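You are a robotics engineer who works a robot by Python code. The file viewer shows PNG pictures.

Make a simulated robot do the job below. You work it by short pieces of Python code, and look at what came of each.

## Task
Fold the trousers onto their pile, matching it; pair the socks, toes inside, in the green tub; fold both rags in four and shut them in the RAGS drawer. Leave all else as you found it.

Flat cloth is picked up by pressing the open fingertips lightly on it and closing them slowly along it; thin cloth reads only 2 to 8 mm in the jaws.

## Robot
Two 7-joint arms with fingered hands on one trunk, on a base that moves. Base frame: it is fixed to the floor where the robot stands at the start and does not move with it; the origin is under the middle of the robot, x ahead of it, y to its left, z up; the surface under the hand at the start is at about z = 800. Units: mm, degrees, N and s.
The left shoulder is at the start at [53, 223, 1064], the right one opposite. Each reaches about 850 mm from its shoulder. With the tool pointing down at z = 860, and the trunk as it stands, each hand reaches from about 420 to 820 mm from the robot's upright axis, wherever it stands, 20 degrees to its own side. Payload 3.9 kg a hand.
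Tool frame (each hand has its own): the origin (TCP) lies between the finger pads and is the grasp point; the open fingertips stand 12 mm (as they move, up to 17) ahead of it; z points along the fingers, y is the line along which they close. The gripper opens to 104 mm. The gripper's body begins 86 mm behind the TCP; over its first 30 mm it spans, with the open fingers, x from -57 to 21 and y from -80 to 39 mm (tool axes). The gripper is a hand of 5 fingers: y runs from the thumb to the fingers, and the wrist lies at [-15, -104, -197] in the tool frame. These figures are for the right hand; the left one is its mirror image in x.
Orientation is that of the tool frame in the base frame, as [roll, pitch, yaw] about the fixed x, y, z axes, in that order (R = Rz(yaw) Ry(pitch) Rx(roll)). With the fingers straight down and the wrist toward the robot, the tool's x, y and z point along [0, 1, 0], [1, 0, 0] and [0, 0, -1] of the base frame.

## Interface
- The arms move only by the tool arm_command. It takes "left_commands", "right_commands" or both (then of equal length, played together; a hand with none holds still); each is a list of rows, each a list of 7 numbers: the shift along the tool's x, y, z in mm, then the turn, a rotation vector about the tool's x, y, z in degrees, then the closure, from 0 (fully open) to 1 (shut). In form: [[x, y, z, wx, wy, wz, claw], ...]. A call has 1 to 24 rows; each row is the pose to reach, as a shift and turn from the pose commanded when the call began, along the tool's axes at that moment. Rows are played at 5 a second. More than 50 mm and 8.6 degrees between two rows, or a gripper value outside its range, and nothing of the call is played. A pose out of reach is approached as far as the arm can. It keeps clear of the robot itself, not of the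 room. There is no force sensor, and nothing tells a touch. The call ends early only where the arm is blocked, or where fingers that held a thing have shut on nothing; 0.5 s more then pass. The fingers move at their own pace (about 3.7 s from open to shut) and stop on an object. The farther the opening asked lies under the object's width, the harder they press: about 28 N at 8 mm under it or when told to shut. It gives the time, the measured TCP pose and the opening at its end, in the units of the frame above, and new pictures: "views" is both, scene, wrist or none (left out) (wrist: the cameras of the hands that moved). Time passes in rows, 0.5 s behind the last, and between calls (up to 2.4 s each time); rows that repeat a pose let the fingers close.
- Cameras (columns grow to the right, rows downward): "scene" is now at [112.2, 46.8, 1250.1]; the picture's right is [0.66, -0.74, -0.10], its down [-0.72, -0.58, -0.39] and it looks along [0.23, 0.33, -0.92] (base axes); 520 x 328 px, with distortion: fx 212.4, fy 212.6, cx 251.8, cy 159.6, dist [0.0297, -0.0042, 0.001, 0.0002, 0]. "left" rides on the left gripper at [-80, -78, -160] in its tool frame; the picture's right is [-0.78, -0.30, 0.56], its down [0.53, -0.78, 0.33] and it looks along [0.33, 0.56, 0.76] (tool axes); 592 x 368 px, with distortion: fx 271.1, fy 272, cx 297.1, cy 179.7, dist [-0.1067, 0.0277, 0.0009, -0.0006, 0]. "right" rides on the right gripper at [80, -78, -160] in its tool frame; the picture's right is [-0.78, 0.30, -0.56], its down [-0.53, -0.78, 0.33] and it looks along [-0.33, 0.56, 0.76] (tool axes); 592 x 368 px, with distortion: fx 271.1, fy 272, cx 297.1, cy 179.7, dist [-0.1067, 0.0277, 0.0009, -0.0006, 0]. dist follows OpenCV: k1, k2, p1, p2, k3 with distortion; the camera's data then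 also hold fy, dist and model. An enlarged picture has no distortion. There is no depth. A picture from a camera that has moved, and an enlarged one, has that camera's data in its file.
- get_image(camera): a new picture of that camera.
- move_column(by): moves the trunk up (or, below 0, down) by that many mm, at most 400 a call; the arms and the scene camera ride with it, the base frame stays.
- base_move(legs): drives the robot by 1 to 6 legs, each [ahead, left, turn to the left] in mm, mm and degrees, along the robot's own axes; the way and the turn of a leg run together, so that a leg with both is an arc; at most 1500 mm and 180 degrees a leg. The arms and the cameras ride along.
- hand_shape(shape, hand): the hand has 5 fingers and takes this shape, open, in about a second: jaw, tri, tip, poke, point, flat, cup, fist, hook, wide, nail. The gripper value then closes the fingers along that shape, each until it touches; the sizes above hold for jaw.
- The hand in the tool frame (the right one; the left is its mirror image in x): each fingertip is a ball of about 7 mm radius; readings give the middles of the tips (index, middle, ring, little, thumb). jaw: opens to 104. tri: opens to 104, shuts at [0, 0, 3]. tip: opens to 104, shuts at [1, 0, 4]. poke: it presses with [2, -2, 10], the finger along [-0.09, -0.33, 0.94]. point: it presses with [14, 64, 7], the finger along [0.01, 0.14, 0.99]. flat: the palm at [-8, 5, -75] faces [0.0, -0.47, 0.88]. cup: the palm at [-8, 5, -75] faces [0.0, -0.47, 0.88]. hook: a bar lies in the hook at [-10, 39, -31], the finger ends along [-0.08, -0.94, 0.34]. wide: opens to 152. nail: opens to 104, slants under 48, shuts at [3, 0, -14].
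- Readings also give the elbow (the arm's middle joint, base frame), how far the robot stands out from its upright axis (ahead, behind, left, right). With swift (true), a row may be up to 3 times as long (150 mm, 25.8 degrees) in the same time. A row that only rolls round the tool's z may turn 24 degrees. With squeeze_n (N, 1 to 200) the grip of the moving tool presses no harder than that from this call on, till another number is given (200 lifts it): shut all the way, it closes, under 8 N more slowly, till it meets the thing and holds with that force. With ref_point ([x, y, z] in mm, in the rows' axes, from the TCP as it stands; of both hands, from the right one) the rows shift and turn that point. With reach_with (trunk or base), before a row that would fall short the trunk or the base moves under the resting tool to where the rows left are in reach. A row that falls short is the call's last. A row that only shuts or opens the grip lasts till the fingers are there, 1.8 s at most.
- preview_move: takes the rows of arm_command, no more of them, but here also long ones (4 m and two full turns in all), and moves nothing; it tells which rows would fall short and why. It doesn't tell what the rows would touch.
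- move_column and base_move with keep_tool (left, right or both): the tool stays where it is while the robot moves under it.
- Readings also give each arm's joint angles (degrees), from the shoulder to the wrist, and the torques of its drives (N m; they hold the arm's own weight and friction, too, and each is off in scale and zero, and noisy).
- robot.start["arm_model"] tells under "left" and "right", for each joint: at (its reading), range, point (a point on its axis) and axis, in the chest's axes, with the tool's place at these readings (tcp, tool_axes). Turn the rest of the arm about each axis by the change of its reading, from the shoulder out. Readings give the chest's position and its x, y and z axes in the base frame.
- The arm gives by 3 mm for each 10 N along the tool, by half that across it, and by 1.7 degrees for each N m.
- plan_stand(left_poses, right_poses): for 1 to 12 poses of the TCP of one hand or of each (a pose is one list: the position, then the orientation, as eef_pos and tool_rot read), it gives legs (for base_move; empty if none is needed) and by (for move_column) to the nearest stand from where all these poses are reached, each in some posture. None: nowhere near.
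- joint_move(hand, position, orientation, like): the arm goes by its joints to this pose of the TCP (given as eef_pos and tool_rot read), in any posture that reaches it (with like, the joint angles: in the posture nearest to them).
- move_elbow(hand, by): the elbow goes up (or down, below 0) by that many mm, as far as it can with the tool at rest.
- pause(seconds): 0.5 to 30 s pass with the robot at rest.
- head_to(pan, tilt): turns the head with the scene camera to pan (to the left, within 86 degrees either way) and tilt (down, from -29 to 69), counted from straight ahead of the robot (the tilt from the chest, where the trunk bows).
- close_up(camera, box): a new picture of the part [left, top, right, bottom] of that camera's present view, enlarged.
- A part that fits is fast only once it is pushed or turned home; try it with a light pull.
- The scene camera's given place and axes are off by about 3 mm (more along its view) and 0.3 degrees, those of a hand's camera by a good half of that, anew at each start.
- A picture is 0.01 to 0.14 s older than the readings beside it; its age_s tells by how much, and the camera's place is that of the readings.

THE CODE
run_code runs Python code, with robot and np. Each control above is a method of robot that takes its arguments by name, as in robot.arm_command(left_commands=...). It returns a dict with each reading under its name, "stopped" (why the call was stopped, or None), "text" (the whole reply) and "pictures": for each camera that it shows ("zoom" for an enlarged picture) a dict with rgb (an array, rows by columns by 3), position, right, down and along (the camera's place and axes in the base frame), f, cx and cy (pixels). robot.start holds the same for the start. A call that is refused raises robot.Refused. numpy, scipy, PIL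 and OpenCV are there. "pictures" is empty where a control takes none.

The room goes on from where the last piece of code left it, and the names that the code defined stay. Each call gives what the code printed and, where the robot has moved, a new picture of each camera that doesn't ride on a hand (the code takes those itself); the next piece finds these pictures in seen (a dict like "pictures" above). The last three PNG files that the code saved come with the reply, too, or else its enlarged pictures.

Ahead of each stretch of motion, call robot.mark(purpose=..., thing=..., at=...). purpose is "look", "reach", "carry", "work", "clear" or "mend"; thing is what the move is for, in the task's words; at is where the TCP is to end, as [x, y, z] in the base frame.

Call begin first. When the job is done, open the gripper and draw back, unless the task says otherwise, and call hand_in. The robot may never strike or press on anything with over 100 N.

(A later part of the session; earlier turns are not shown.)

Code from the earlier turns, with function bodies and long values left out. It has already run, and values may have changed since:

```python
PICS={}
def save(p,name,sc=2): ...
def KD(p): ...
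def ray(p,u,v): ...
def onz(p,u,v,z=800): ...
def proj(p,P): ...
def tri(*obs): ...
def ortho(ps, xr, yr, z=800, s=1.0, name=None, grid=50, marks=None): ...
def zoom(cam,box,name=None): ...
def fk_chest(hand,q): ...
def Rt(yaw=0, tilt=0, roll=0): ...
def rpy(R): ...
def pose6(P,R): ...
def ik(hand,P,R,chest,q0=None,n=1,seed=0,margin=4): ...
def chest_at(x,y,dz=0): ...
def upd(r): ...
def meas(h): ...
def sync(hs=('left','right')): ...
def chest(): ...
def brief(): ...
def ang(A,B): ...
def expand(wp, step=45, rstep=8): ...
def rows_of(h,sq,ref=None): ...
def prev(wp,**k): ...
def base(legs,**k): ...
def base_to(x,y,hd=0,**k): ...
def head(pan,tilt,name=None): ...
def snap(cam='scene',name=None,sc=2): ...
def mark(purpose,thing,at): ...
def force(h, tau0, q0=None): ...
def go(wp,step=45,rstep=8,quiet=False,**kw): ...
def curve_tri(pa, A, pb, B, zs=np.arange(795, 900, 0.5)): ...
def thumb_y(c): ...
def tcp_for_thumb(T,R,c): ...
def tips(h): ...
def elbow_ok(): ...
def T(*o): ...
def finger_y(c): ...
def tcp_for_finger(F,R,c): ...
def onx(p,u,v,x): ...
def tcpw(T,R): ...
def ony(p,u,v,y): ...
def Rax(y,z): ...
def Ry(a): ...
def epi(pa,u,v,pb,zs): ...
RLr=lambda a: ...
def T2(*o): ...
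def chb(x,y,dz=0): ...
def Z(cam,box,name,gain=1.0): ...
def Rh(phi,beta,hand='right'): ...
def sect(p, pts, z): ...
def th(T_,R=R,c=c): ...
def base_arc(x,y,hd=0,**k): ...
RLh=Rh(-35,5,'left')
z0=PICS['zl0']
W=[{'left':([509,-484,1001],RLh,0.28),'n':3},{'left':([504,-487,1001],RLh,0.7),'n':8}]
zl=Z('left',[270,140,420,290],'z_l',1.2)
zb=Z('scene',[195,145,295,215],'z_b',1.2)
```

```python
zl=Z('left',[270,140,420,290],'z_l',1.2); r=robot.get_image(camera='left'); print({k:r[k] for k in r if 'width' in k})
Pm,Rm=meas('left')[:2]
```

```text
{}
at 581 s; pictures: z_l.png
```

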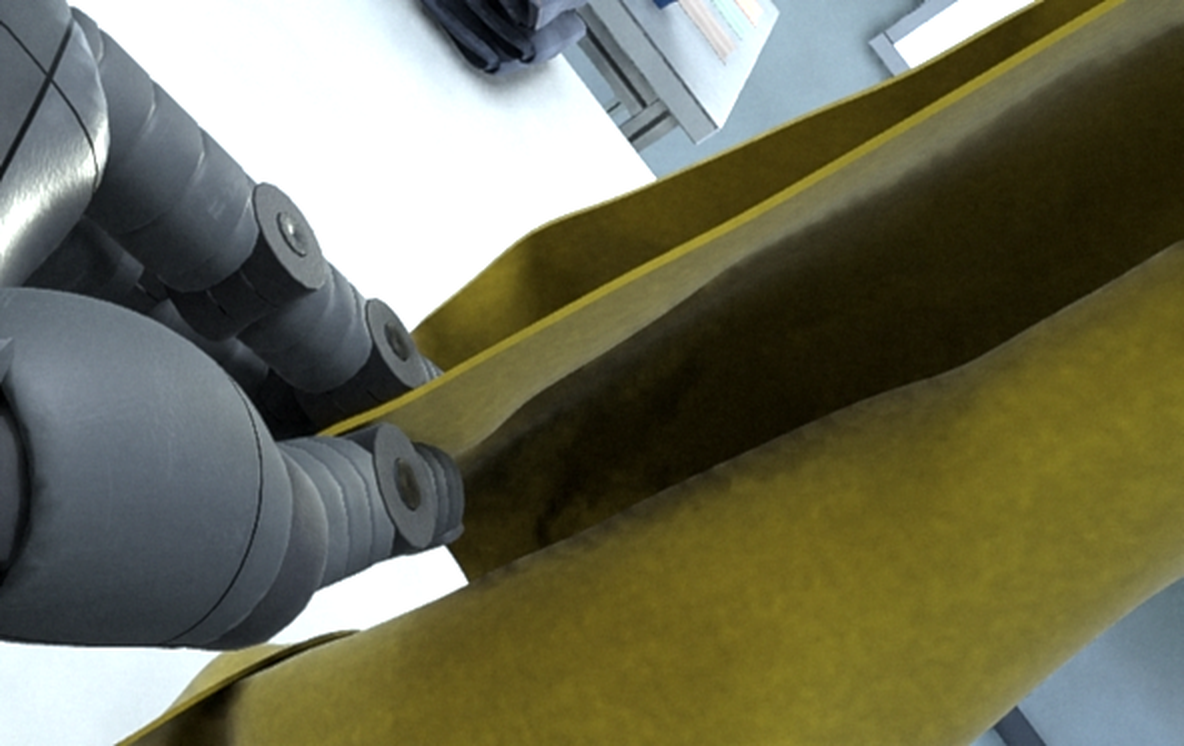

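```python
mark('work','yellow rag',[520,-402,1160])
W=[{'left':([515,-425,1060],Rh(-15,45,'left'),1.0),'right':([495,-590,1225],Rt(100,3),1.0)},
   {'left':([520,-402,1160],Rh(0,85,'left'),1.0),'right':([520,-657,1170],Rt(85,3),1.0)}]
r=prev(W); print(r['text'][:100])
if 'every row' in r['text']:
    r=go(W)
    za=Z('scene',[160,100,350,240],'z_a',1.1); pl=snap('left','l_a'); pr=snap('right','r_a')
```

```text
12 rows: every row is in reach
left fingertips at the last pose, as now bent (base frame): [[523.0, -407.0, 1156.0], [518.0, -390.0, 1156.0], [520.0, -374.0, 1157.0], [522.0, -359.0, 1168.0], [512.0, -402.0, 1156.0]]
right fingertips at the last pose, as now bent (base frame): [[517.0, -642.0, 1166.0], [532.0, -650.0, 1168.0], [548.0, -652.0, 1170.0], [564.0, -652.0, 1182.0], [519.0, -655.0, 1171.0]]
every row is in reach
left fingertips at the last pose, as now bent (base frame): [[523.0, -407.0, 1
t 585.5 stopped None base [-29.5, -531.5, 0.3] chest [-45.4, -531.0, 1173.2]
  left [519.7, -402.8, 1159.6] [-180.0, 5.0, 89.9] w 0.0 cmd [ 520. -402. 1160.] 1.0 q [101, 34, -68, 93, 69, -92, 56] elb [270.0, -140.0, 1221.0]
  right [520.2, -657.4, 1170.1] [177.1, 0.1, 175.3] w 6.3 cmd [ 520. -657. 1170.] 1.0 q [108, 31, -82, 61, 125, -85, -49] elb [272.0, -904.0, 1254.0]
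at 588 s; pictures: scene, z_a.png, l_a.png, r_a.png
```

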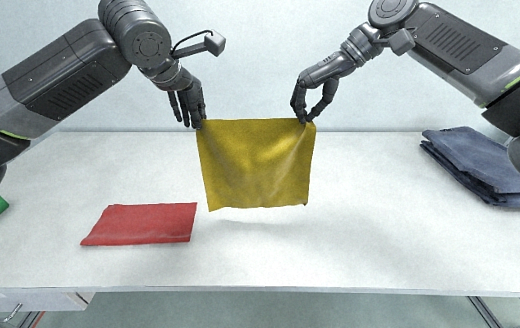

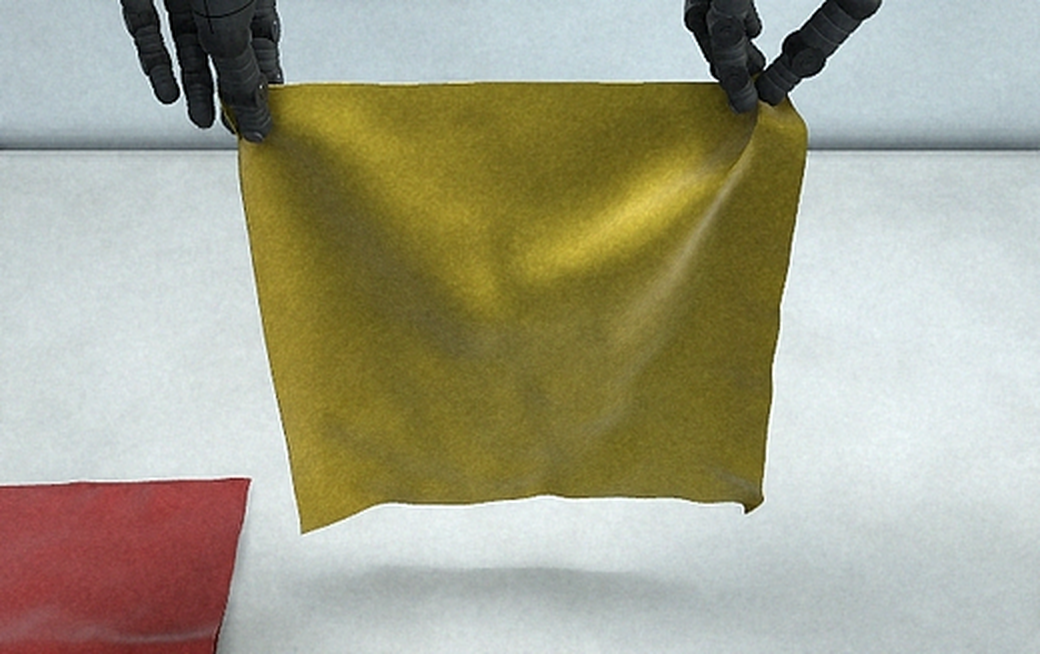

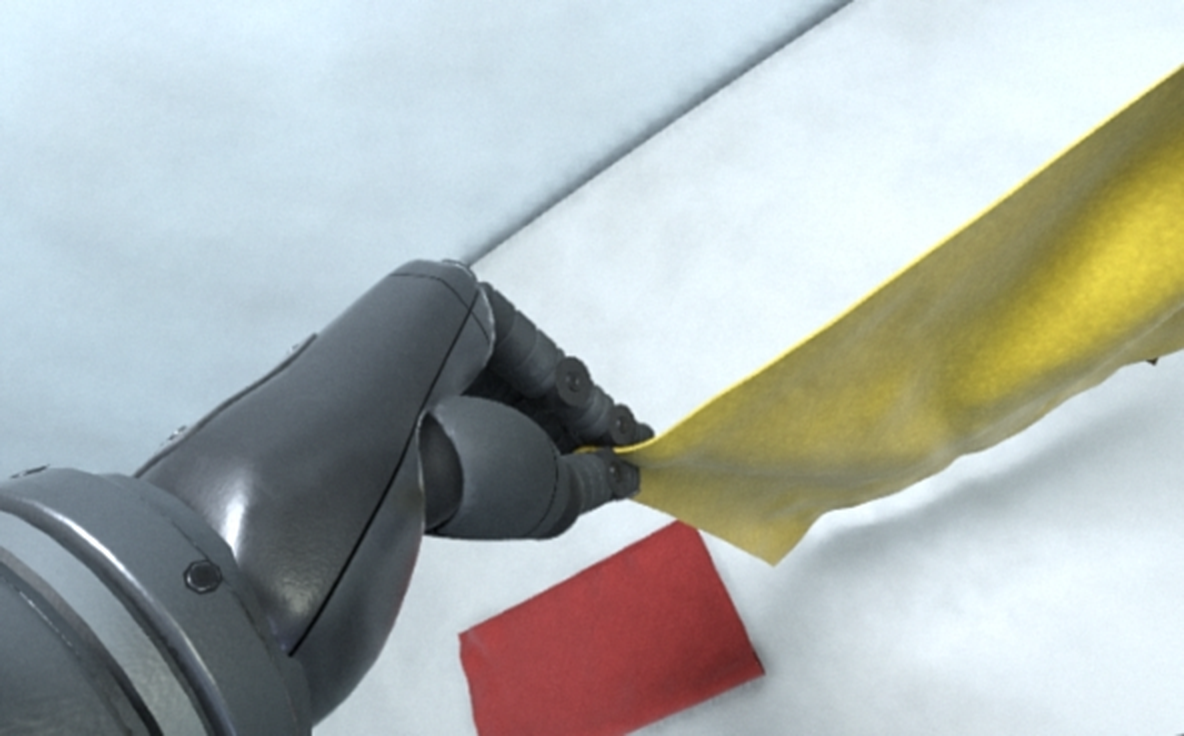

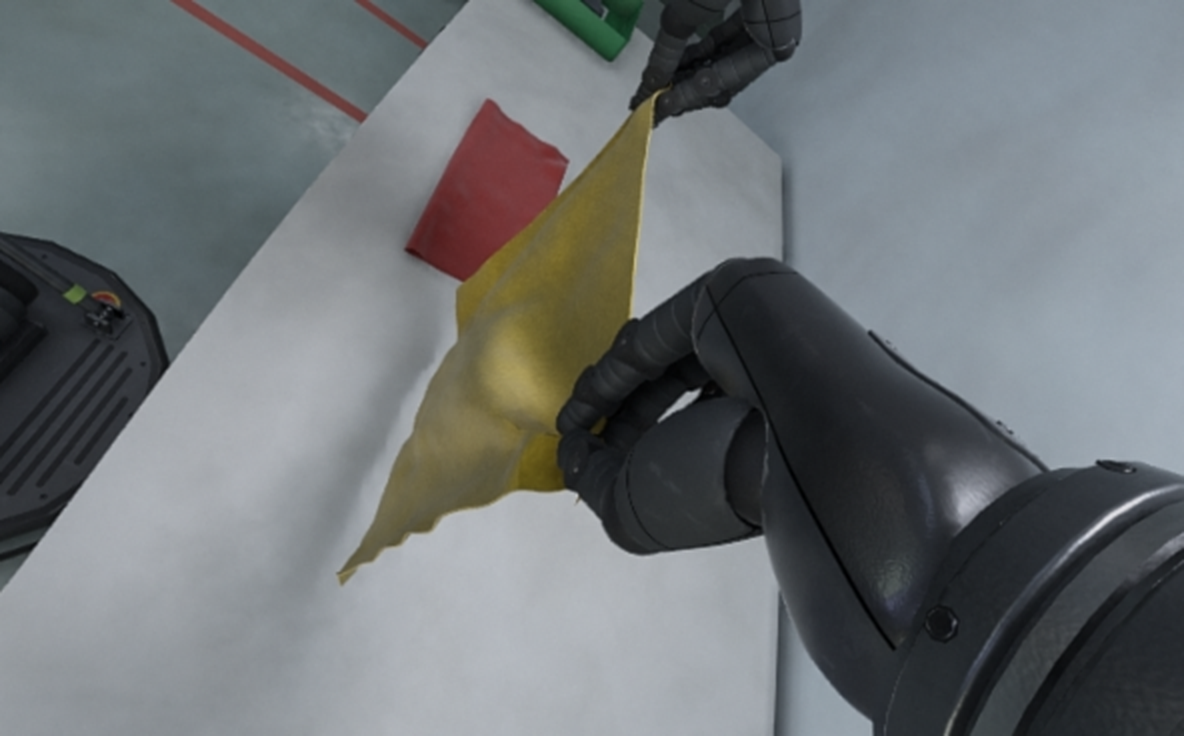

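```python
pl=PICS['l_a']; pr=PICS['r_a']
print('C',T2((za,301,533),(pl,775,566)))
print('B',T2((za,746,514),(pl,1153,364),(pr,338,574)))
print('B2',T2((za,763,500),(pr,343,584)))
print('mid bottom',T2((za,545,494),(pl,962,456)))
print('A bulge',[onx(za,807/2,140/2,x) for x in (505,520)])
print('top edge',T2((za,500,83),(pr,640,220)), onx(za,500/2,83/2,525))
zb=Z('scene',[285,100,335,150],'z_b',1.3); zc=Z('scene',[185,100,235,150],'z_c',1.3)
```

```text
C (array([ 508.3, -389.8,  846.8]), [0.2, 0.2])
B (array([ 507.9, -687.8,  874.3]), [4.1, 6.4, 4.6])
B2 (array([ 507.1, -694.4,  887.1]), [4.6, 4.6])
mid bottom (array([ 516.9, -554.5,  876.6]), [1.6, 1.6])
A bulge [array([ 505., -678., 1154.]), array([ 520. , -683.2, 1145.6])]
top edge (array([ 520.7, -528.1, 1173.8]), [3.0, 3.0]) [ 525.  -526.8 1174.7]
at 588 s; pictures: z_b.png, z_c.png
```

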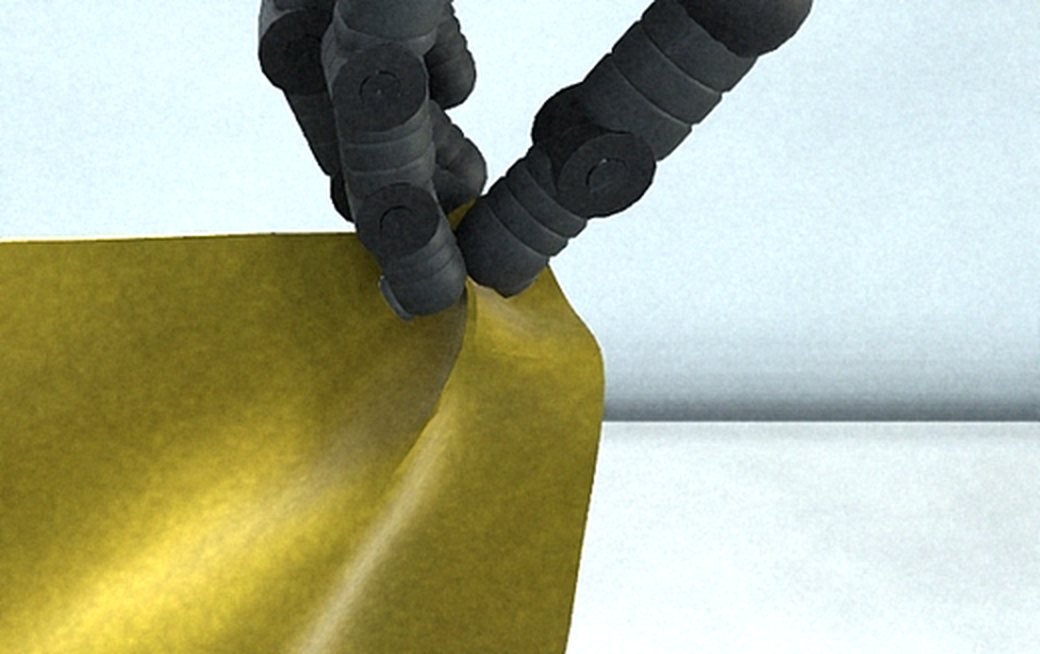

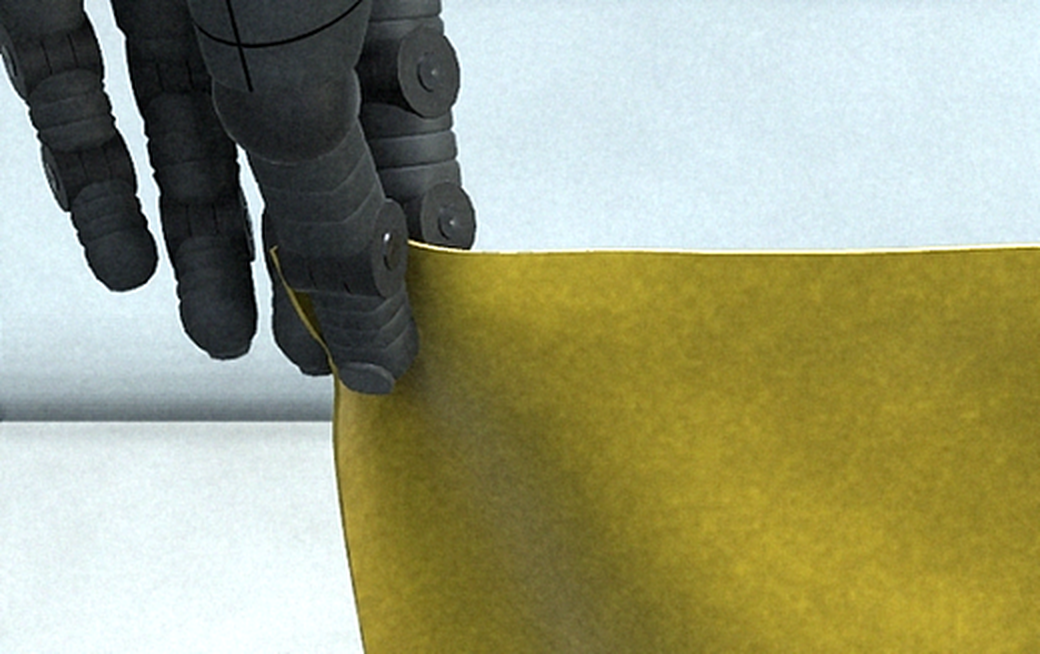

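```python
mark('work','yellow rag',[350,-402,905])
W=[{'left':([660,-402,1130],Rt(-3,15),1.0),'right':([660,-654,1138],Rt(50,12),1.0)},
{'left':([570,-402,1085],Rt(-3,15),1.0),'right':([568,-654,1093],Rt(55,10),1.0)},
{'left':([455,-402,995],Rt(-5,12),1.0),'right':([450,-654,1002],Rt(62,6),1.0)},
{'left':([345,-402,900],Rt(-8,10),1.0),'right':([338,-654,906],Rt(70,3),1.0)}]
r=prev(W,step=30); print(r['text'][:100])
if 'every row' in r['text']:
    r=go(W[:1],step=25,quiet=True)
    r=go(W[1:],step=30)
    ps=head(0,52); za=Z('scene',[170,100,340,210],'z_a',1.1); pl=snap('left','l_a'); pr=snap('right','r_a')
```

```text
19 rows: every row is in reach
left fingertips at the last pose, as now bent (base frame): [[345.0, -414.0, 897.0], [344.0, -391.0, 896.0], [349.0, -374.0, 900.0], [351.0, -360.0, 912.0], [340.0, -401.0, 895.0]]
right fingertips at the last pose, as now bent (base frame): [[339.0, -639.0, 902.0], [352.0, -650.0, 904.0], [367.0, -657.0, 906.0], [382.0, -661.0, 918.0], [338.0, -652.0, 907.0]]
every row is in reach
left fingertips at the last pose, as now bent (base frame): [[345.0, -414.0, 8
t 594.2 stopped None base [-29.5, -531.5, 0.3] chest [-47.5, -531.1, 1174.9]
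  left [345.9, -402.0, 899.4] [170.0, 0.1, 82.1] w 0.0 cmd [ 345. -402.  900.] 1.0 q [68, 51, -90, 141, 19, -84, 84] elb [193.0, -65.0, 1083.0]
  right [338.7, -654.0, 905.8] [177.0, 0.1, 160.1] w 6.6 cmd [ 338. -654.  906.] 1.0 q [90, 60, -103, 124, 85, -38, -7] elb [173.0, -1028.0, 1163.0]
at 595 s; pictures: scene, z_a.png, l_a.png, r_a.png
```

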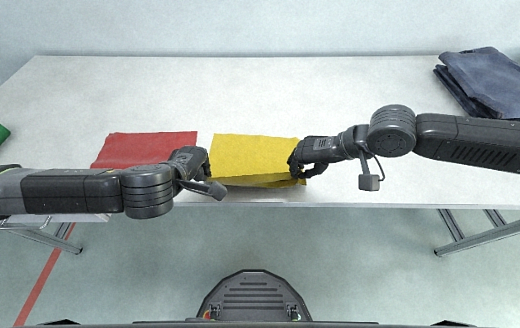

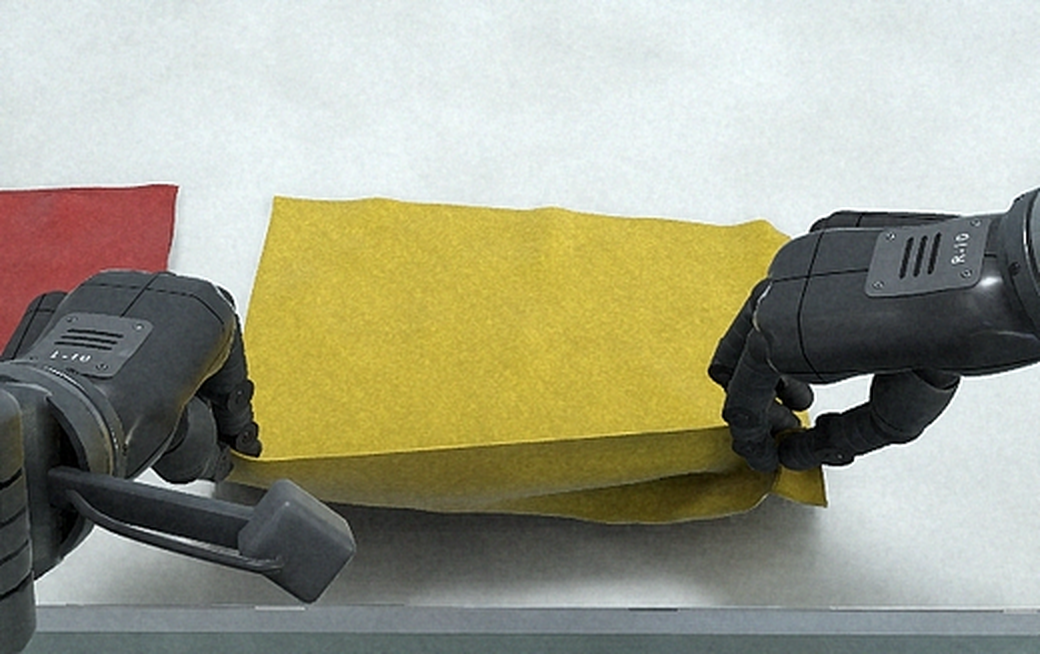

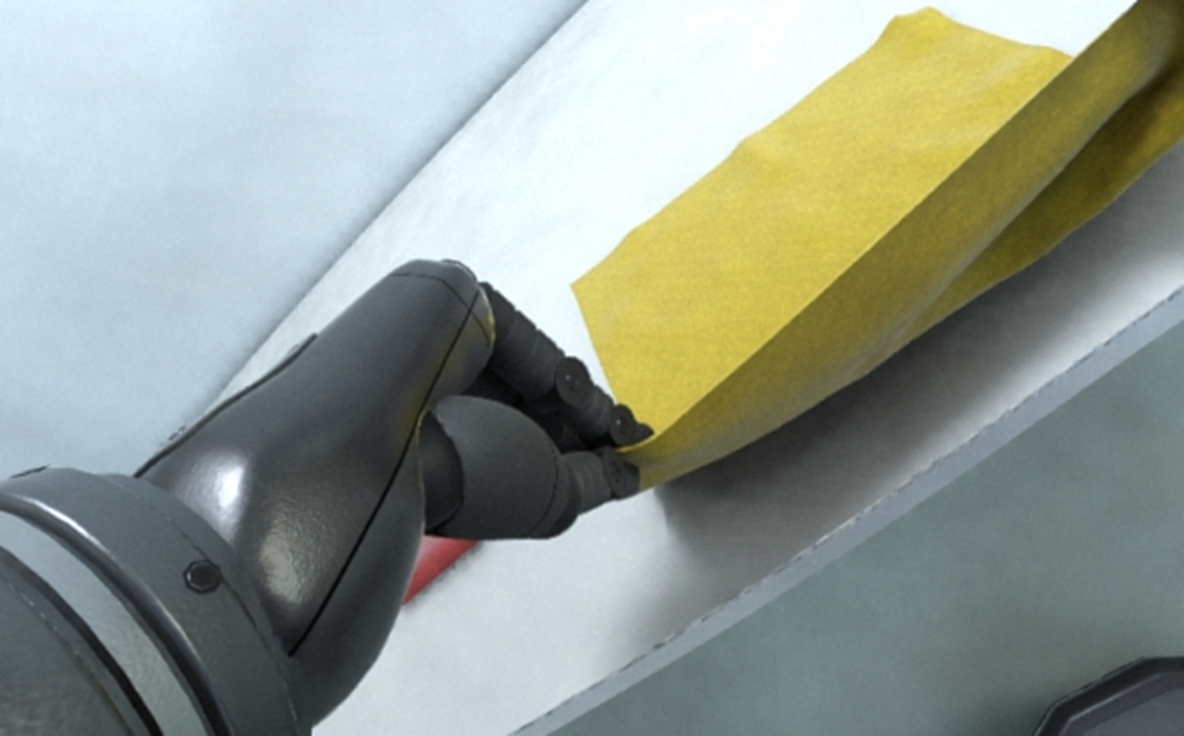

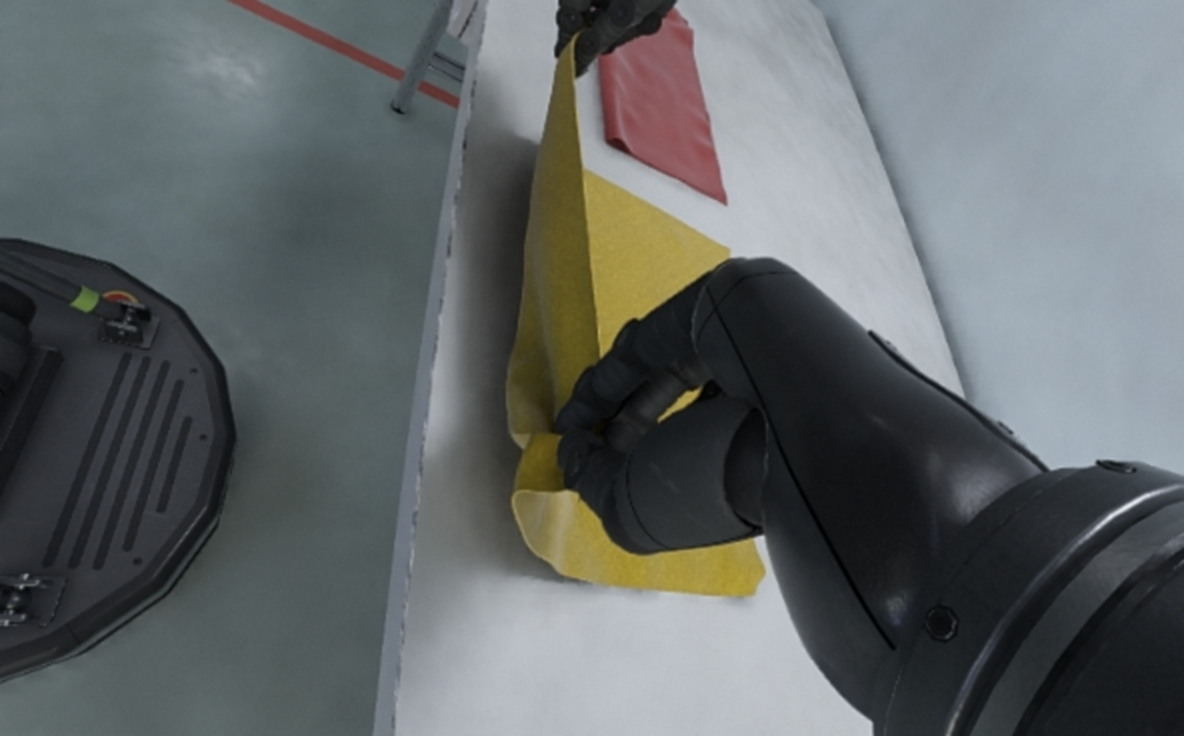

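```python
pl=PICS['l_a']; pr=PICS['r_a']
zb=Z('right',[300,255,400,315],'z_b',1.4); zc=Z('left',[400,0,560,80],'z_c',1.0)
print('C',onz(pl,571/2,286/2,802),onz(za,274/2,197/2,802),onz(pr,730/2,249/2,802))
print('far edge',[onz(pl,u/2,v/2,802) for u,v in [(690,187),(830,82),(895,17),(930,8),(1000,38),(1070,56)]])
print('right',[onz(pr,u/2,v/2,802) for u,v in [(755,537),(765,570),(755,595),(650,588),(570,578)]])
o=ortho([za],(300,620),(-740,-340),z=802,s=2.4,name='o_y',grid=50)
```

```text
C [ 579.7 -388.1  802. ] [ 587.8 -389.9  802. ] [ 578.6 -388.7  802. ]
far edge [array([ 573.2, -505.2,  802. ]), array([ 557.9, -622.4,  802. ]), array([ 565.7, -685.3,  802. ]), array([ 547.7, -698.4,  802. ]), array([ 483. , -688.9,  802. ]), array([ 439.1, -688.4,  802. ])]
right [array([ 557.8, -653.2,  802. ]), array([ 564.5, -675.7,  802. ]), array([ 550.4, -692.5,  802. ]), array([ 456.5, -688.9,  802. ]), array([ 400.6, -684.9,  802. ])]
at 595 s; pictures: z_b.png, z_c.png, o_y.png
```

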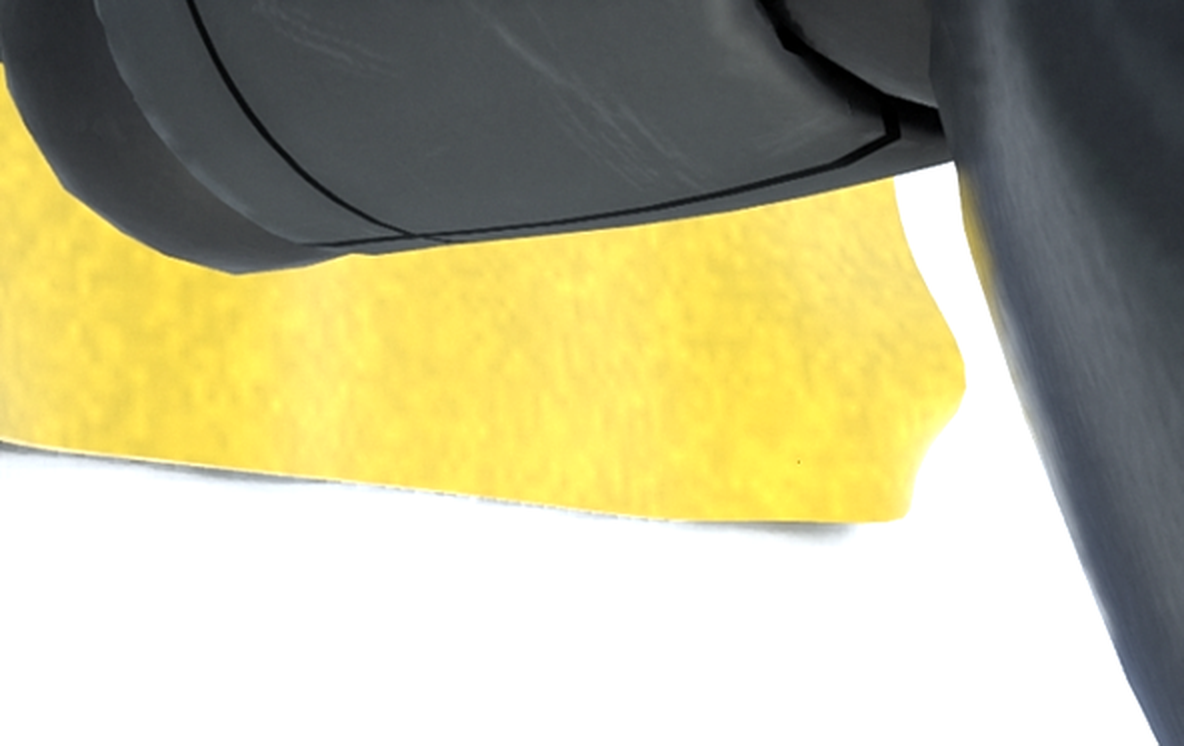

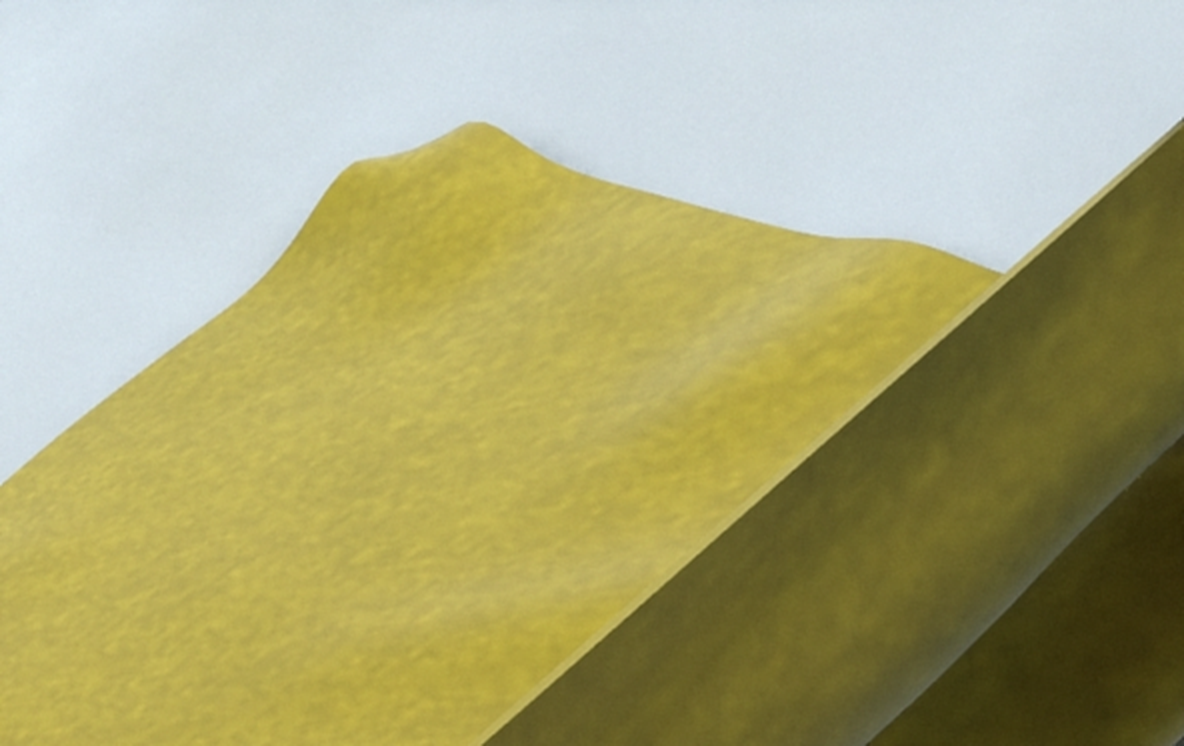

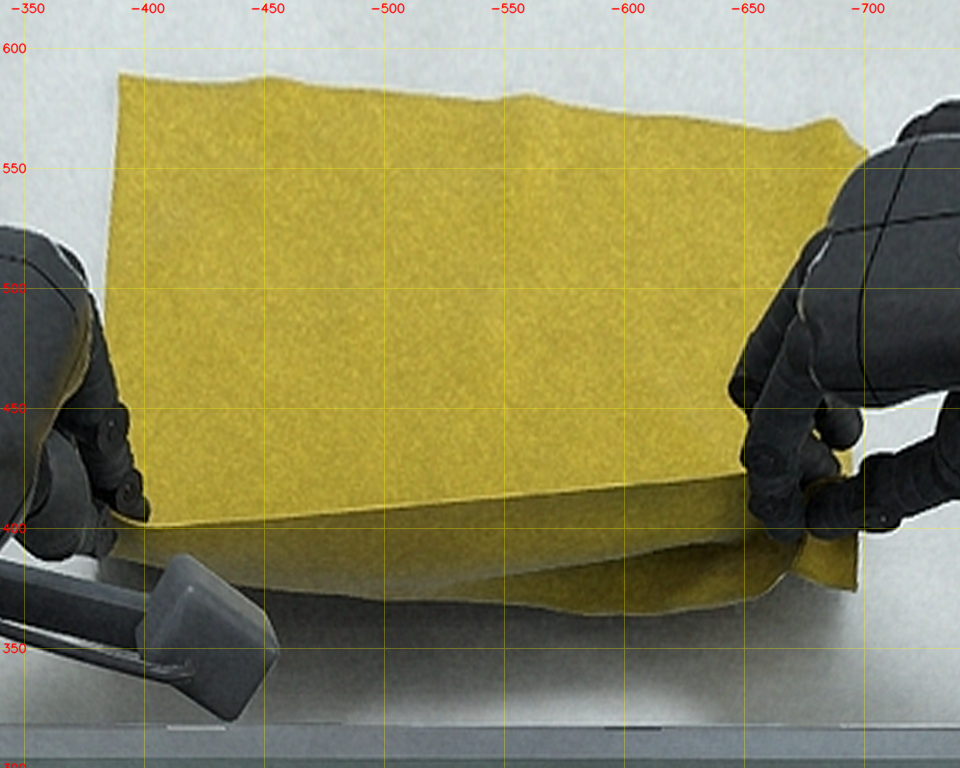

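```python
mark('work','yellow rag',[556,-399,821])
W=[{'left':([440,-401,912],Rt(-8,-5),1.0),'right':([425,-653,912],Rt(76,2),1.0)},
{'left':([518,-400,872],Rt(-8,-20),1.0),'right':([496,-652,868],Rt(82,2),1.0)},
{'left':([548,-399,835],Rt(-8,-28),1.0),'right':([526,-651,830],Rt(85,2),1.0)}]
r=prev(W,step=30); print(r['text'][:60])
if 'every row' in r['text']:
    r=go(W,step=30)
    za=Z('scene',[170,100,340,200],'z_a',1.1); pl=snap('left','l_a'); pr=snap('right','r_a')
```

```text
9 rows: every row is in reach
left fingertips at the last pose, as now bent (base frame): [[546.0, -411.0, 832.0], [547.0, -388.0, 833.0], [552.0, -371.0, 835.0], [562.0, -359.0, 845.0], [541.0, -398.0, 834.0]]
right fingertips at the last pose, as now bent (base frame): [[523.0, -638.0, 826.0], [539.0, -644.0, 828.0], [555.0, -646.0, 830.0], [571.0, -646.0, 842.0], [525.0, -649.0, 831.0]]
every row is in reach
left fingertips at the last pose, as n
t 597.9 stopped None base [-29.5, -531.5, 0.3] chest [-45.8, -531.1, 1175.1]
  left [548.6, -399.8, 835.0] [-152.2, 0.0, 81.8] w 0.0 cmd [ 548. -399.  835.] 1.0 q [78, 19, -84, 57, 73, -76, 30] elb [298.0, -218.0, 1097.0]
  right [526.6, -651.1, 830.0] [178.2, 0.0, 175.1] w 6.6 cmd [ 526. -651.  830.] 1.0 q [77, 31, -90, 63, 118, -56, -67] elb [273.0, -906.0, 1098.0]
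at 598 s; pictures: scene, z_a.png, l_a.png, r_a.png
```

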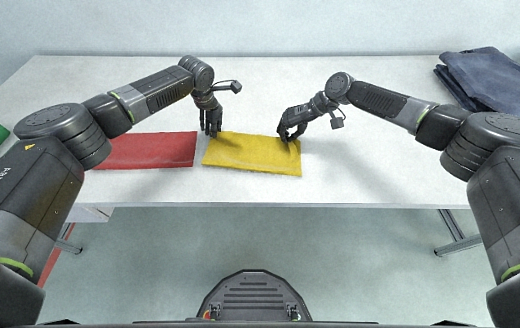

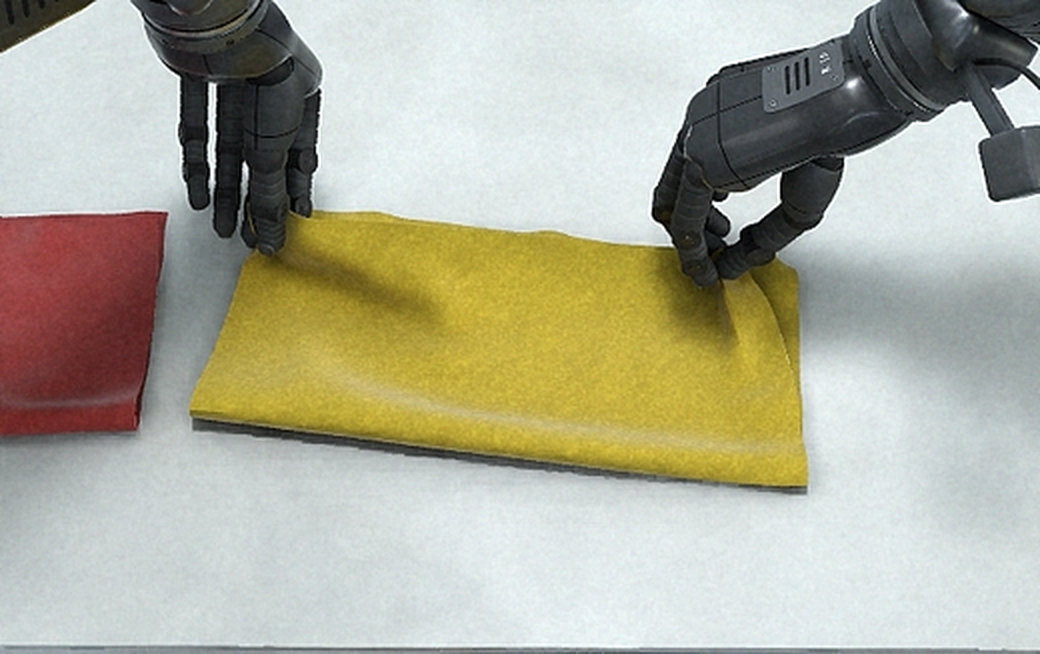

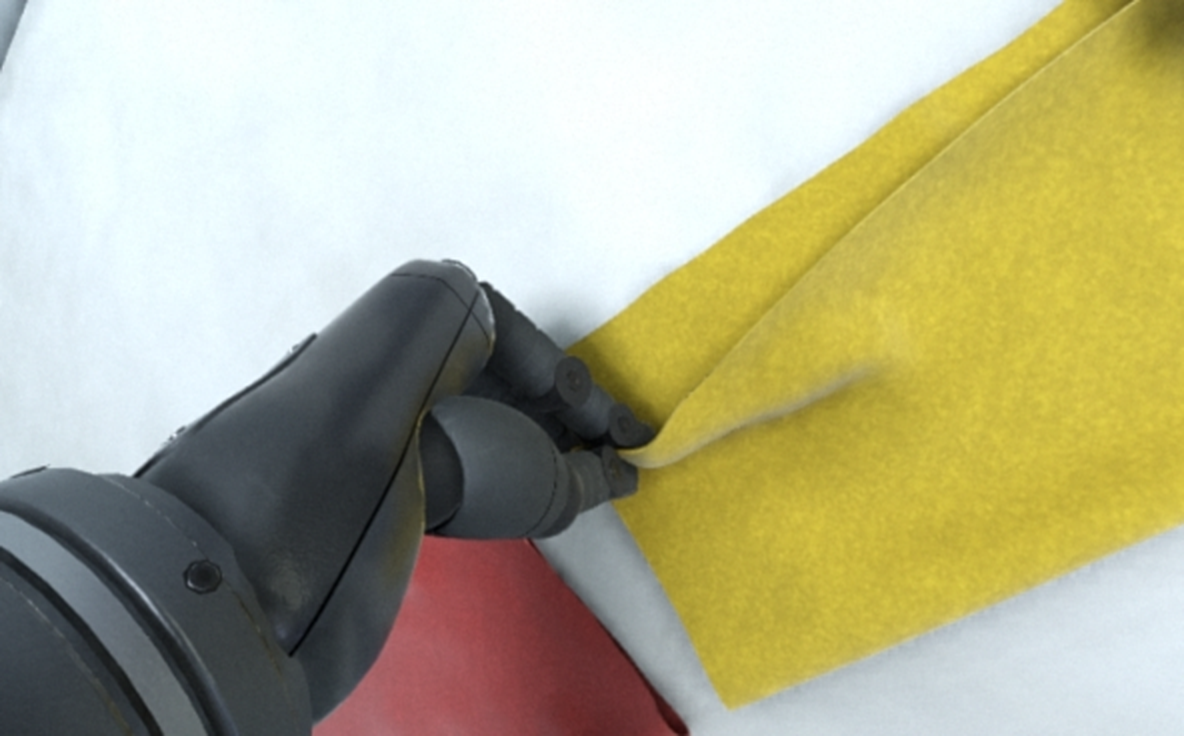

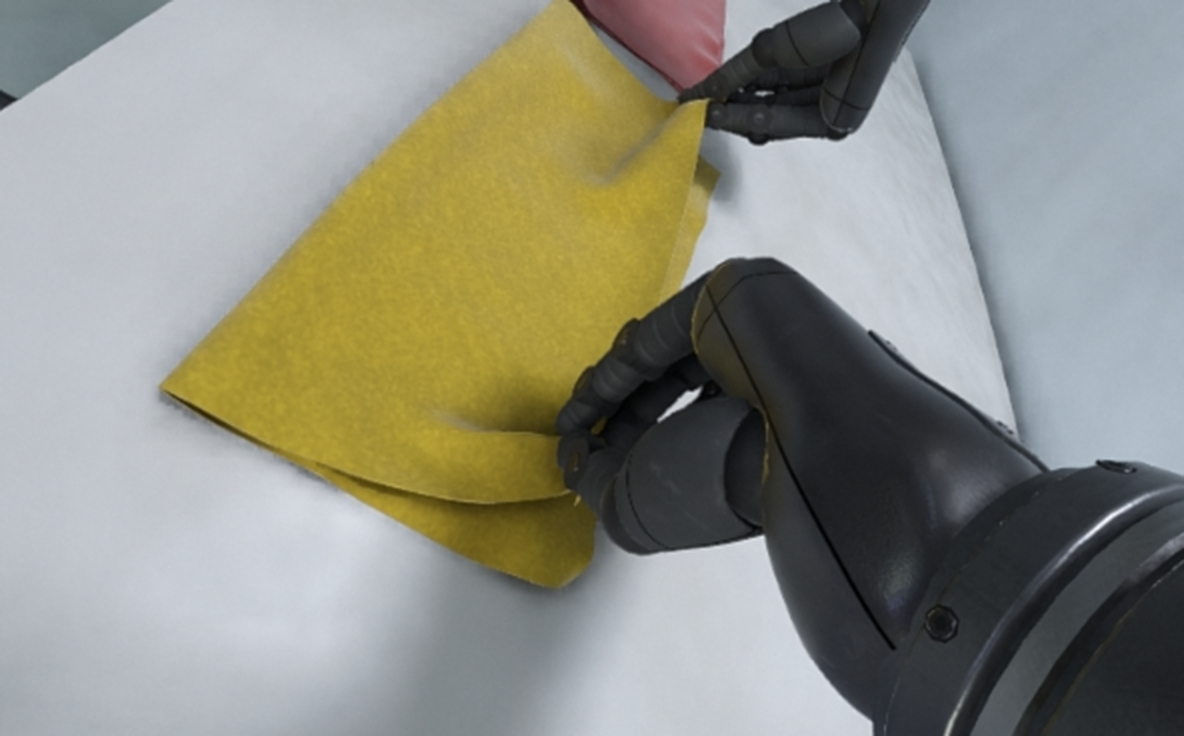

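```python
pl=PICS['l_a']; pr=PICS['r_a']
print('far L',[onz(pl,u/2,v/2,802) for u,v in [(580,342),(860,145),(1060,3)]], onz(pr,720/2,174/2,802))
print('B',[onz(pr,u/2,v/2,804) for u,v in [(595,540),(590,565),(560,588),(450,548),(300,465)]])
print('fold L',[onz(pl,u/2,v/2,808) for u,v in [(730,709),(1000,600)]],'fold R',[onz(pr,u/2,v/2,806) for u,v in [(160,387),(350,185)]])
print('fold scene',[onz(za,u/2,v/2,808) for u,v in [(191,415),(500,453),(807,486)]])
for z in (812,822,832): print(z,onz(pl,1000/2,100/2,z),onz(pr,665/2,290/2,z))
```

```text
far L [array([ 594.2, -409.3,  802. ]), array([ 575.6, -536.7,  802. ]), array([ 565.5, -610.5,  802. ])] [ 595.7 -392.3  802. ]
B [array([ 555.3, -668.2,  804. ]), array([ 555.5, -678.1,  804. ]), array([ 544.8, -690. ,  804. ]), array([ 499.8, -690.3,  804. ]), array([ 445. , -683.9,  804. ])]
fold L [array([ 440.7, -361.8,  808. ]), array([ 425.9, -469.4,  808. ])] fold R [array([ 400.6, -679.9,  806. ]), array([ 411.1, -580.7,  806. ])]
fold scene [array([ 446.2, -366.4,  808. ]), array([ 422.8, -529.3,  808. ]), array([ 403.4, -685.2,  808. ])]
812 [ 554.3 -573.1  812. ] [ 560.2 -536.2  812. ]
822 [ 553.7 -568.5  822. ] [ 553.3 -547.1  822. ]
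832 [ 553.2 -563.8  832. ] [ 546.5 -558.   832. ]
at 598 s; pictures: none, as the robot has not moved
```

```python
W=[{'left':([568,-401,822],Rt(-10,-28),1.0),'right':([536,-651,817],Rt(83,2),1.0),'n':4}]
r=go(W)
za=Z('scene',[170,100,340,200],'z_a',1.1); pl=snap('left','l_a'); pr=snap('right','r_a')
```

```text
t 599.2 stopped None base [-29.5, -531.5, 0.3] chest [-45.2, -531.3, 1175.1]
  left [569.2, -401.5, 821.9] [-151.9, 0.1, 80.1] w 0.0 cmd [ 568. -401.  822.] 1.0 q [77, 14, -83, 45, 74, -74, 22] elb [304.0, -248.0, 1093.0]
  right [537.9, -651.5, 816.3] [178.2, -0.1, 173.1] w 6.6 cmd [ 536. -651.  817.] 1.0 q [76, 29, -90, 59, 118, -56, -68] elb [276.0, -895.0, 1089.0]
at 599 s; pictures: scene, z_a.png, l_a.png, r_a.png
```

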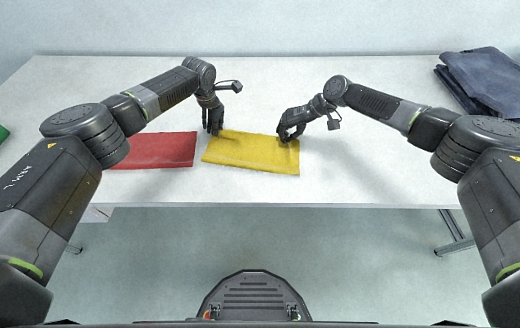

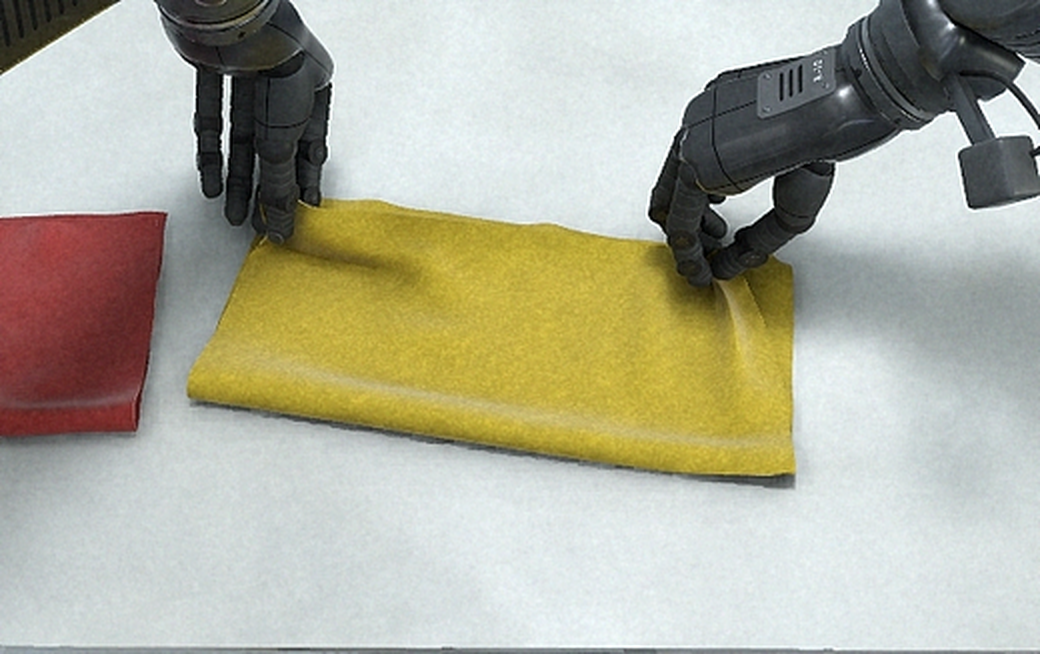

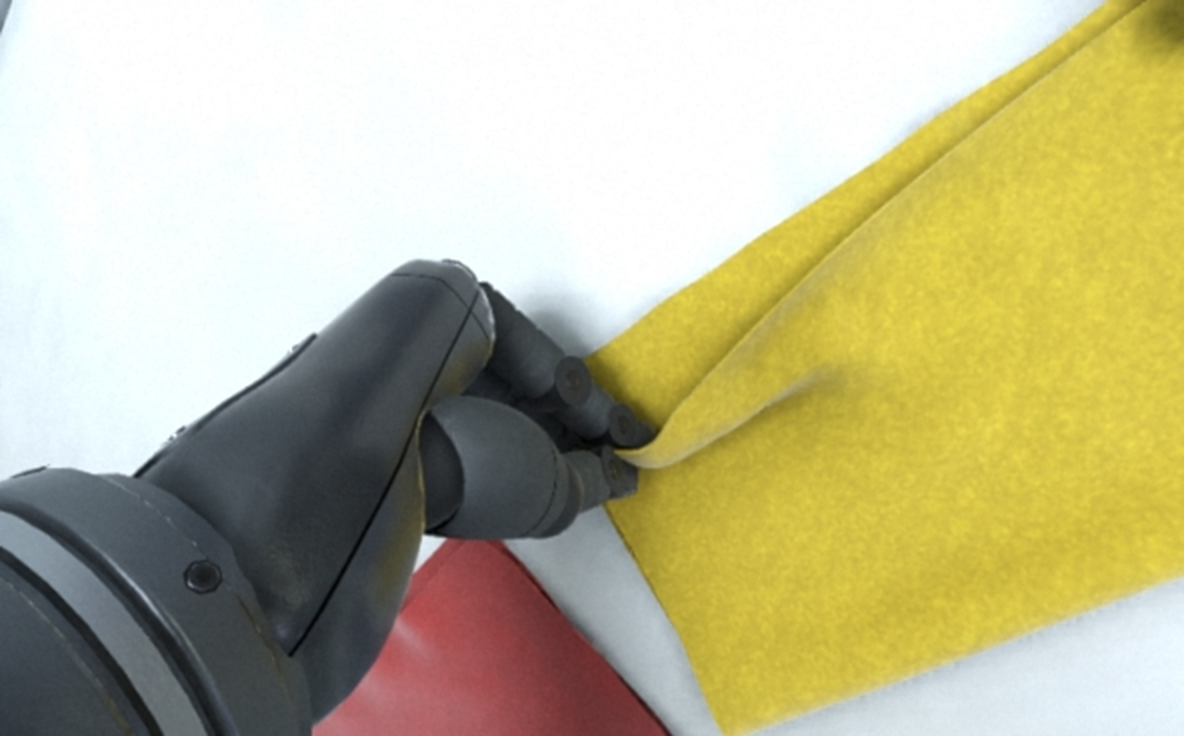

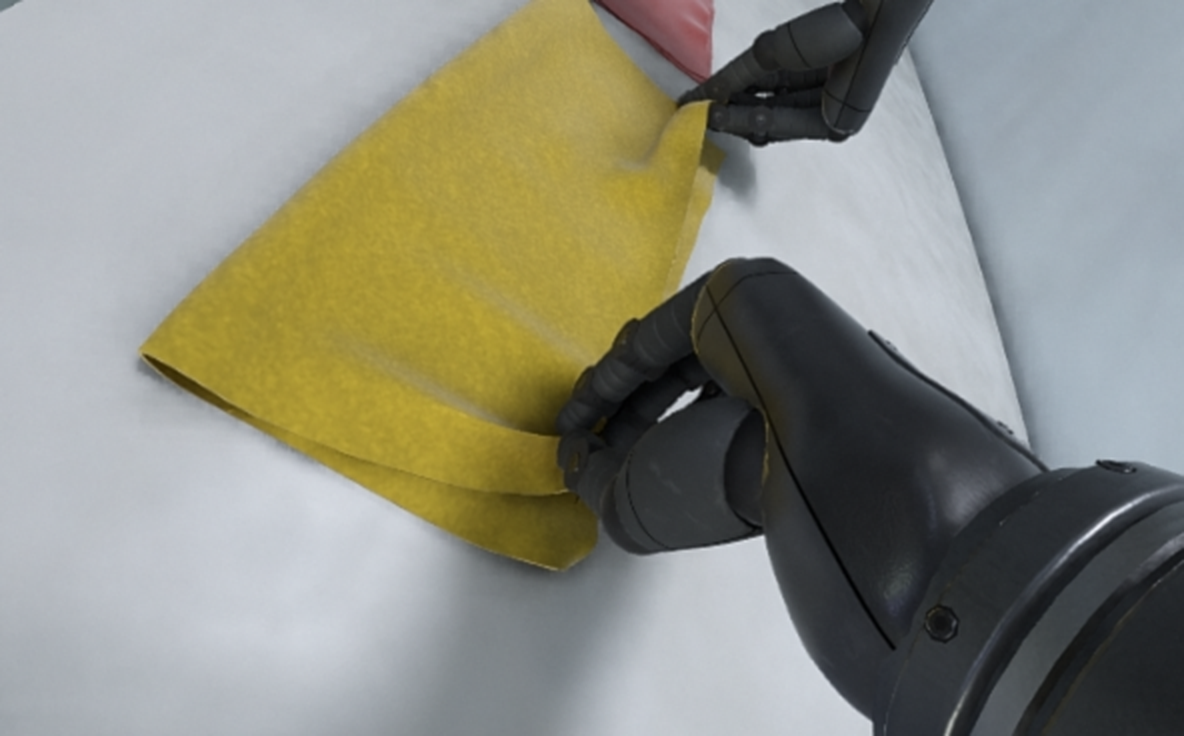

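```python
pl=PICS['l_a']; pr=PICS['r_a']
print('far L',[onz(pl,u/2,v/2,802) for u,v in [(590,355),(860,172),(1100,8)]], onz(pr,725/2,152/2,802))
print('B',[onz(pr,u/2,v/2,804) for u,v in [(597,520),(592,550),(562,571),(450,532),(300,455)]])
print('fold L',[onz(pl,u/2,v/2,808) for u,v in [(725,736),(1000,640)]],'fold R',[onz(pr,u/2,v/2,808) for u,v in [(138,352),(350,145)]])
for z in (807,815,822): print(z,onz(pl,1000/2,112/2,z),onz(pr,665/2,290/2,z),onz(pl,780/2,297/2,z+8))
```

```text
far L [array([ 604.3, -416.5,  802. ]), array([ 583.4, -529.7,  802. ]), array([ 569., -610.,  802.])] [ 606.4 -390.8  802. ]
B [array([ 556., -666.,  804.]), array([ 556.3, -677.2,  804. ]), array([ 545.8, -687.6,  804. ]), array([ 503.2, -687.5,  804. ]), array([ 453.1, -681.7,  804. ])]
fold L [array([ 460.5, -358.5,  808. ]), array([ 440.5, -459.9,  808. ])] fold R [array([ 404.7, -673.6,  808. ]), array([ 418.7, -572.9,  808. ])]
807 [ 566.3 -569.   807. ] [ 568.8 -546.5  807. ] [ 570.6 -482.5  815. ]
815 [ 566.2 -565.4  815. ] [ 563. -555.  815.] [ 570.3 -482.4  823. ]
822 [ 566.  -562.2  822. ] [ 558.  -562.5  822. ] [ 569.9 -482.4  830. ]
at 599 s; pictures: none, as the robot has not moved
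```

```python
RL=Rt(-10,-26); RR=Rt(82,3); dR=RR[:,1]
PR=np.array([539,-651,813.])
W=[{'left':([574,-402,827],RL,1.0),'right':(PR,RR,1.0),'n':2},{'left':([585,-404,823],RL,1.0),'n':2}]
W2=[{'left':([588,-404,829],RL,0.72),'right':(PR-dR*[13,13,0],RR,0.70),'n':7},
{'left':([602,-398,852],Rt(-10,-15),0.65),'right':(PR-dR*[15,15,0]+[0,0,30],RR,0.68),'n':3},
{'left':([604,-385,900],Rt(-10,-5),0.65),'right':(PR-dR*[15,15,0]+[-10,0,90],RR,0.65),'n':3}]
r=prev(W+W2); print(r['text'][:60])
if 'every row' in r['text']:
    r=go(W,quiet=True)
    mark('clear','yellow rag',[604,-385,900])
    r=go(W2)
    za=Z('scene',[170,100,340,200],'z_a',1.1); pl=snap('left','l_a'); pr=snap('right','r_a')
```

```text
17 rows: every row is in reach
left fingertips at the last pose, as now bent (base frame): [[603.0, -397.0, 896.0], [604.0, -374.0, 897.0], [609.0, -357.0, 900.0], [615.0, -344.0, 912.0], [599.0, -384.0, 896.0]]
right fingertips at the last pose, as now bent (base frame): [[525.0, -652.0, 900.0], [540.0, -659.0, 901.0], [556.0, -663.0, 903.0], [572.0, -664.0, 915.0], [526.0, -664.0, 904.0]]
every row is in reach
left fingertips at the last pose, as n
t 604.4 stopped None base [-29.5, -531.5, 0.3] chest [-45.3, -531.1, 1173.9]
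  left [604.2, -384.7, 900.2] [-175.1, 0.1, 80.0] w 35.7 cmd [ 604. -385.  900.] 0.65 q [81, 29, -83, 72, 61, -62, 37] elb [282.0, -165.0, 1118.0]
  right [527.7, -665.9, 903.2] [177.1, 0.1, 172.1] w 37.8 cmd [ 526.9 -665.8  903. ] 0.65 q [85, 37, -91, 70, 120, -58, -60] elb [265.0, -933.0, 1136.0]
at 604 s; pictures: scene, z_a.png, l_a.png, r_a.png
```

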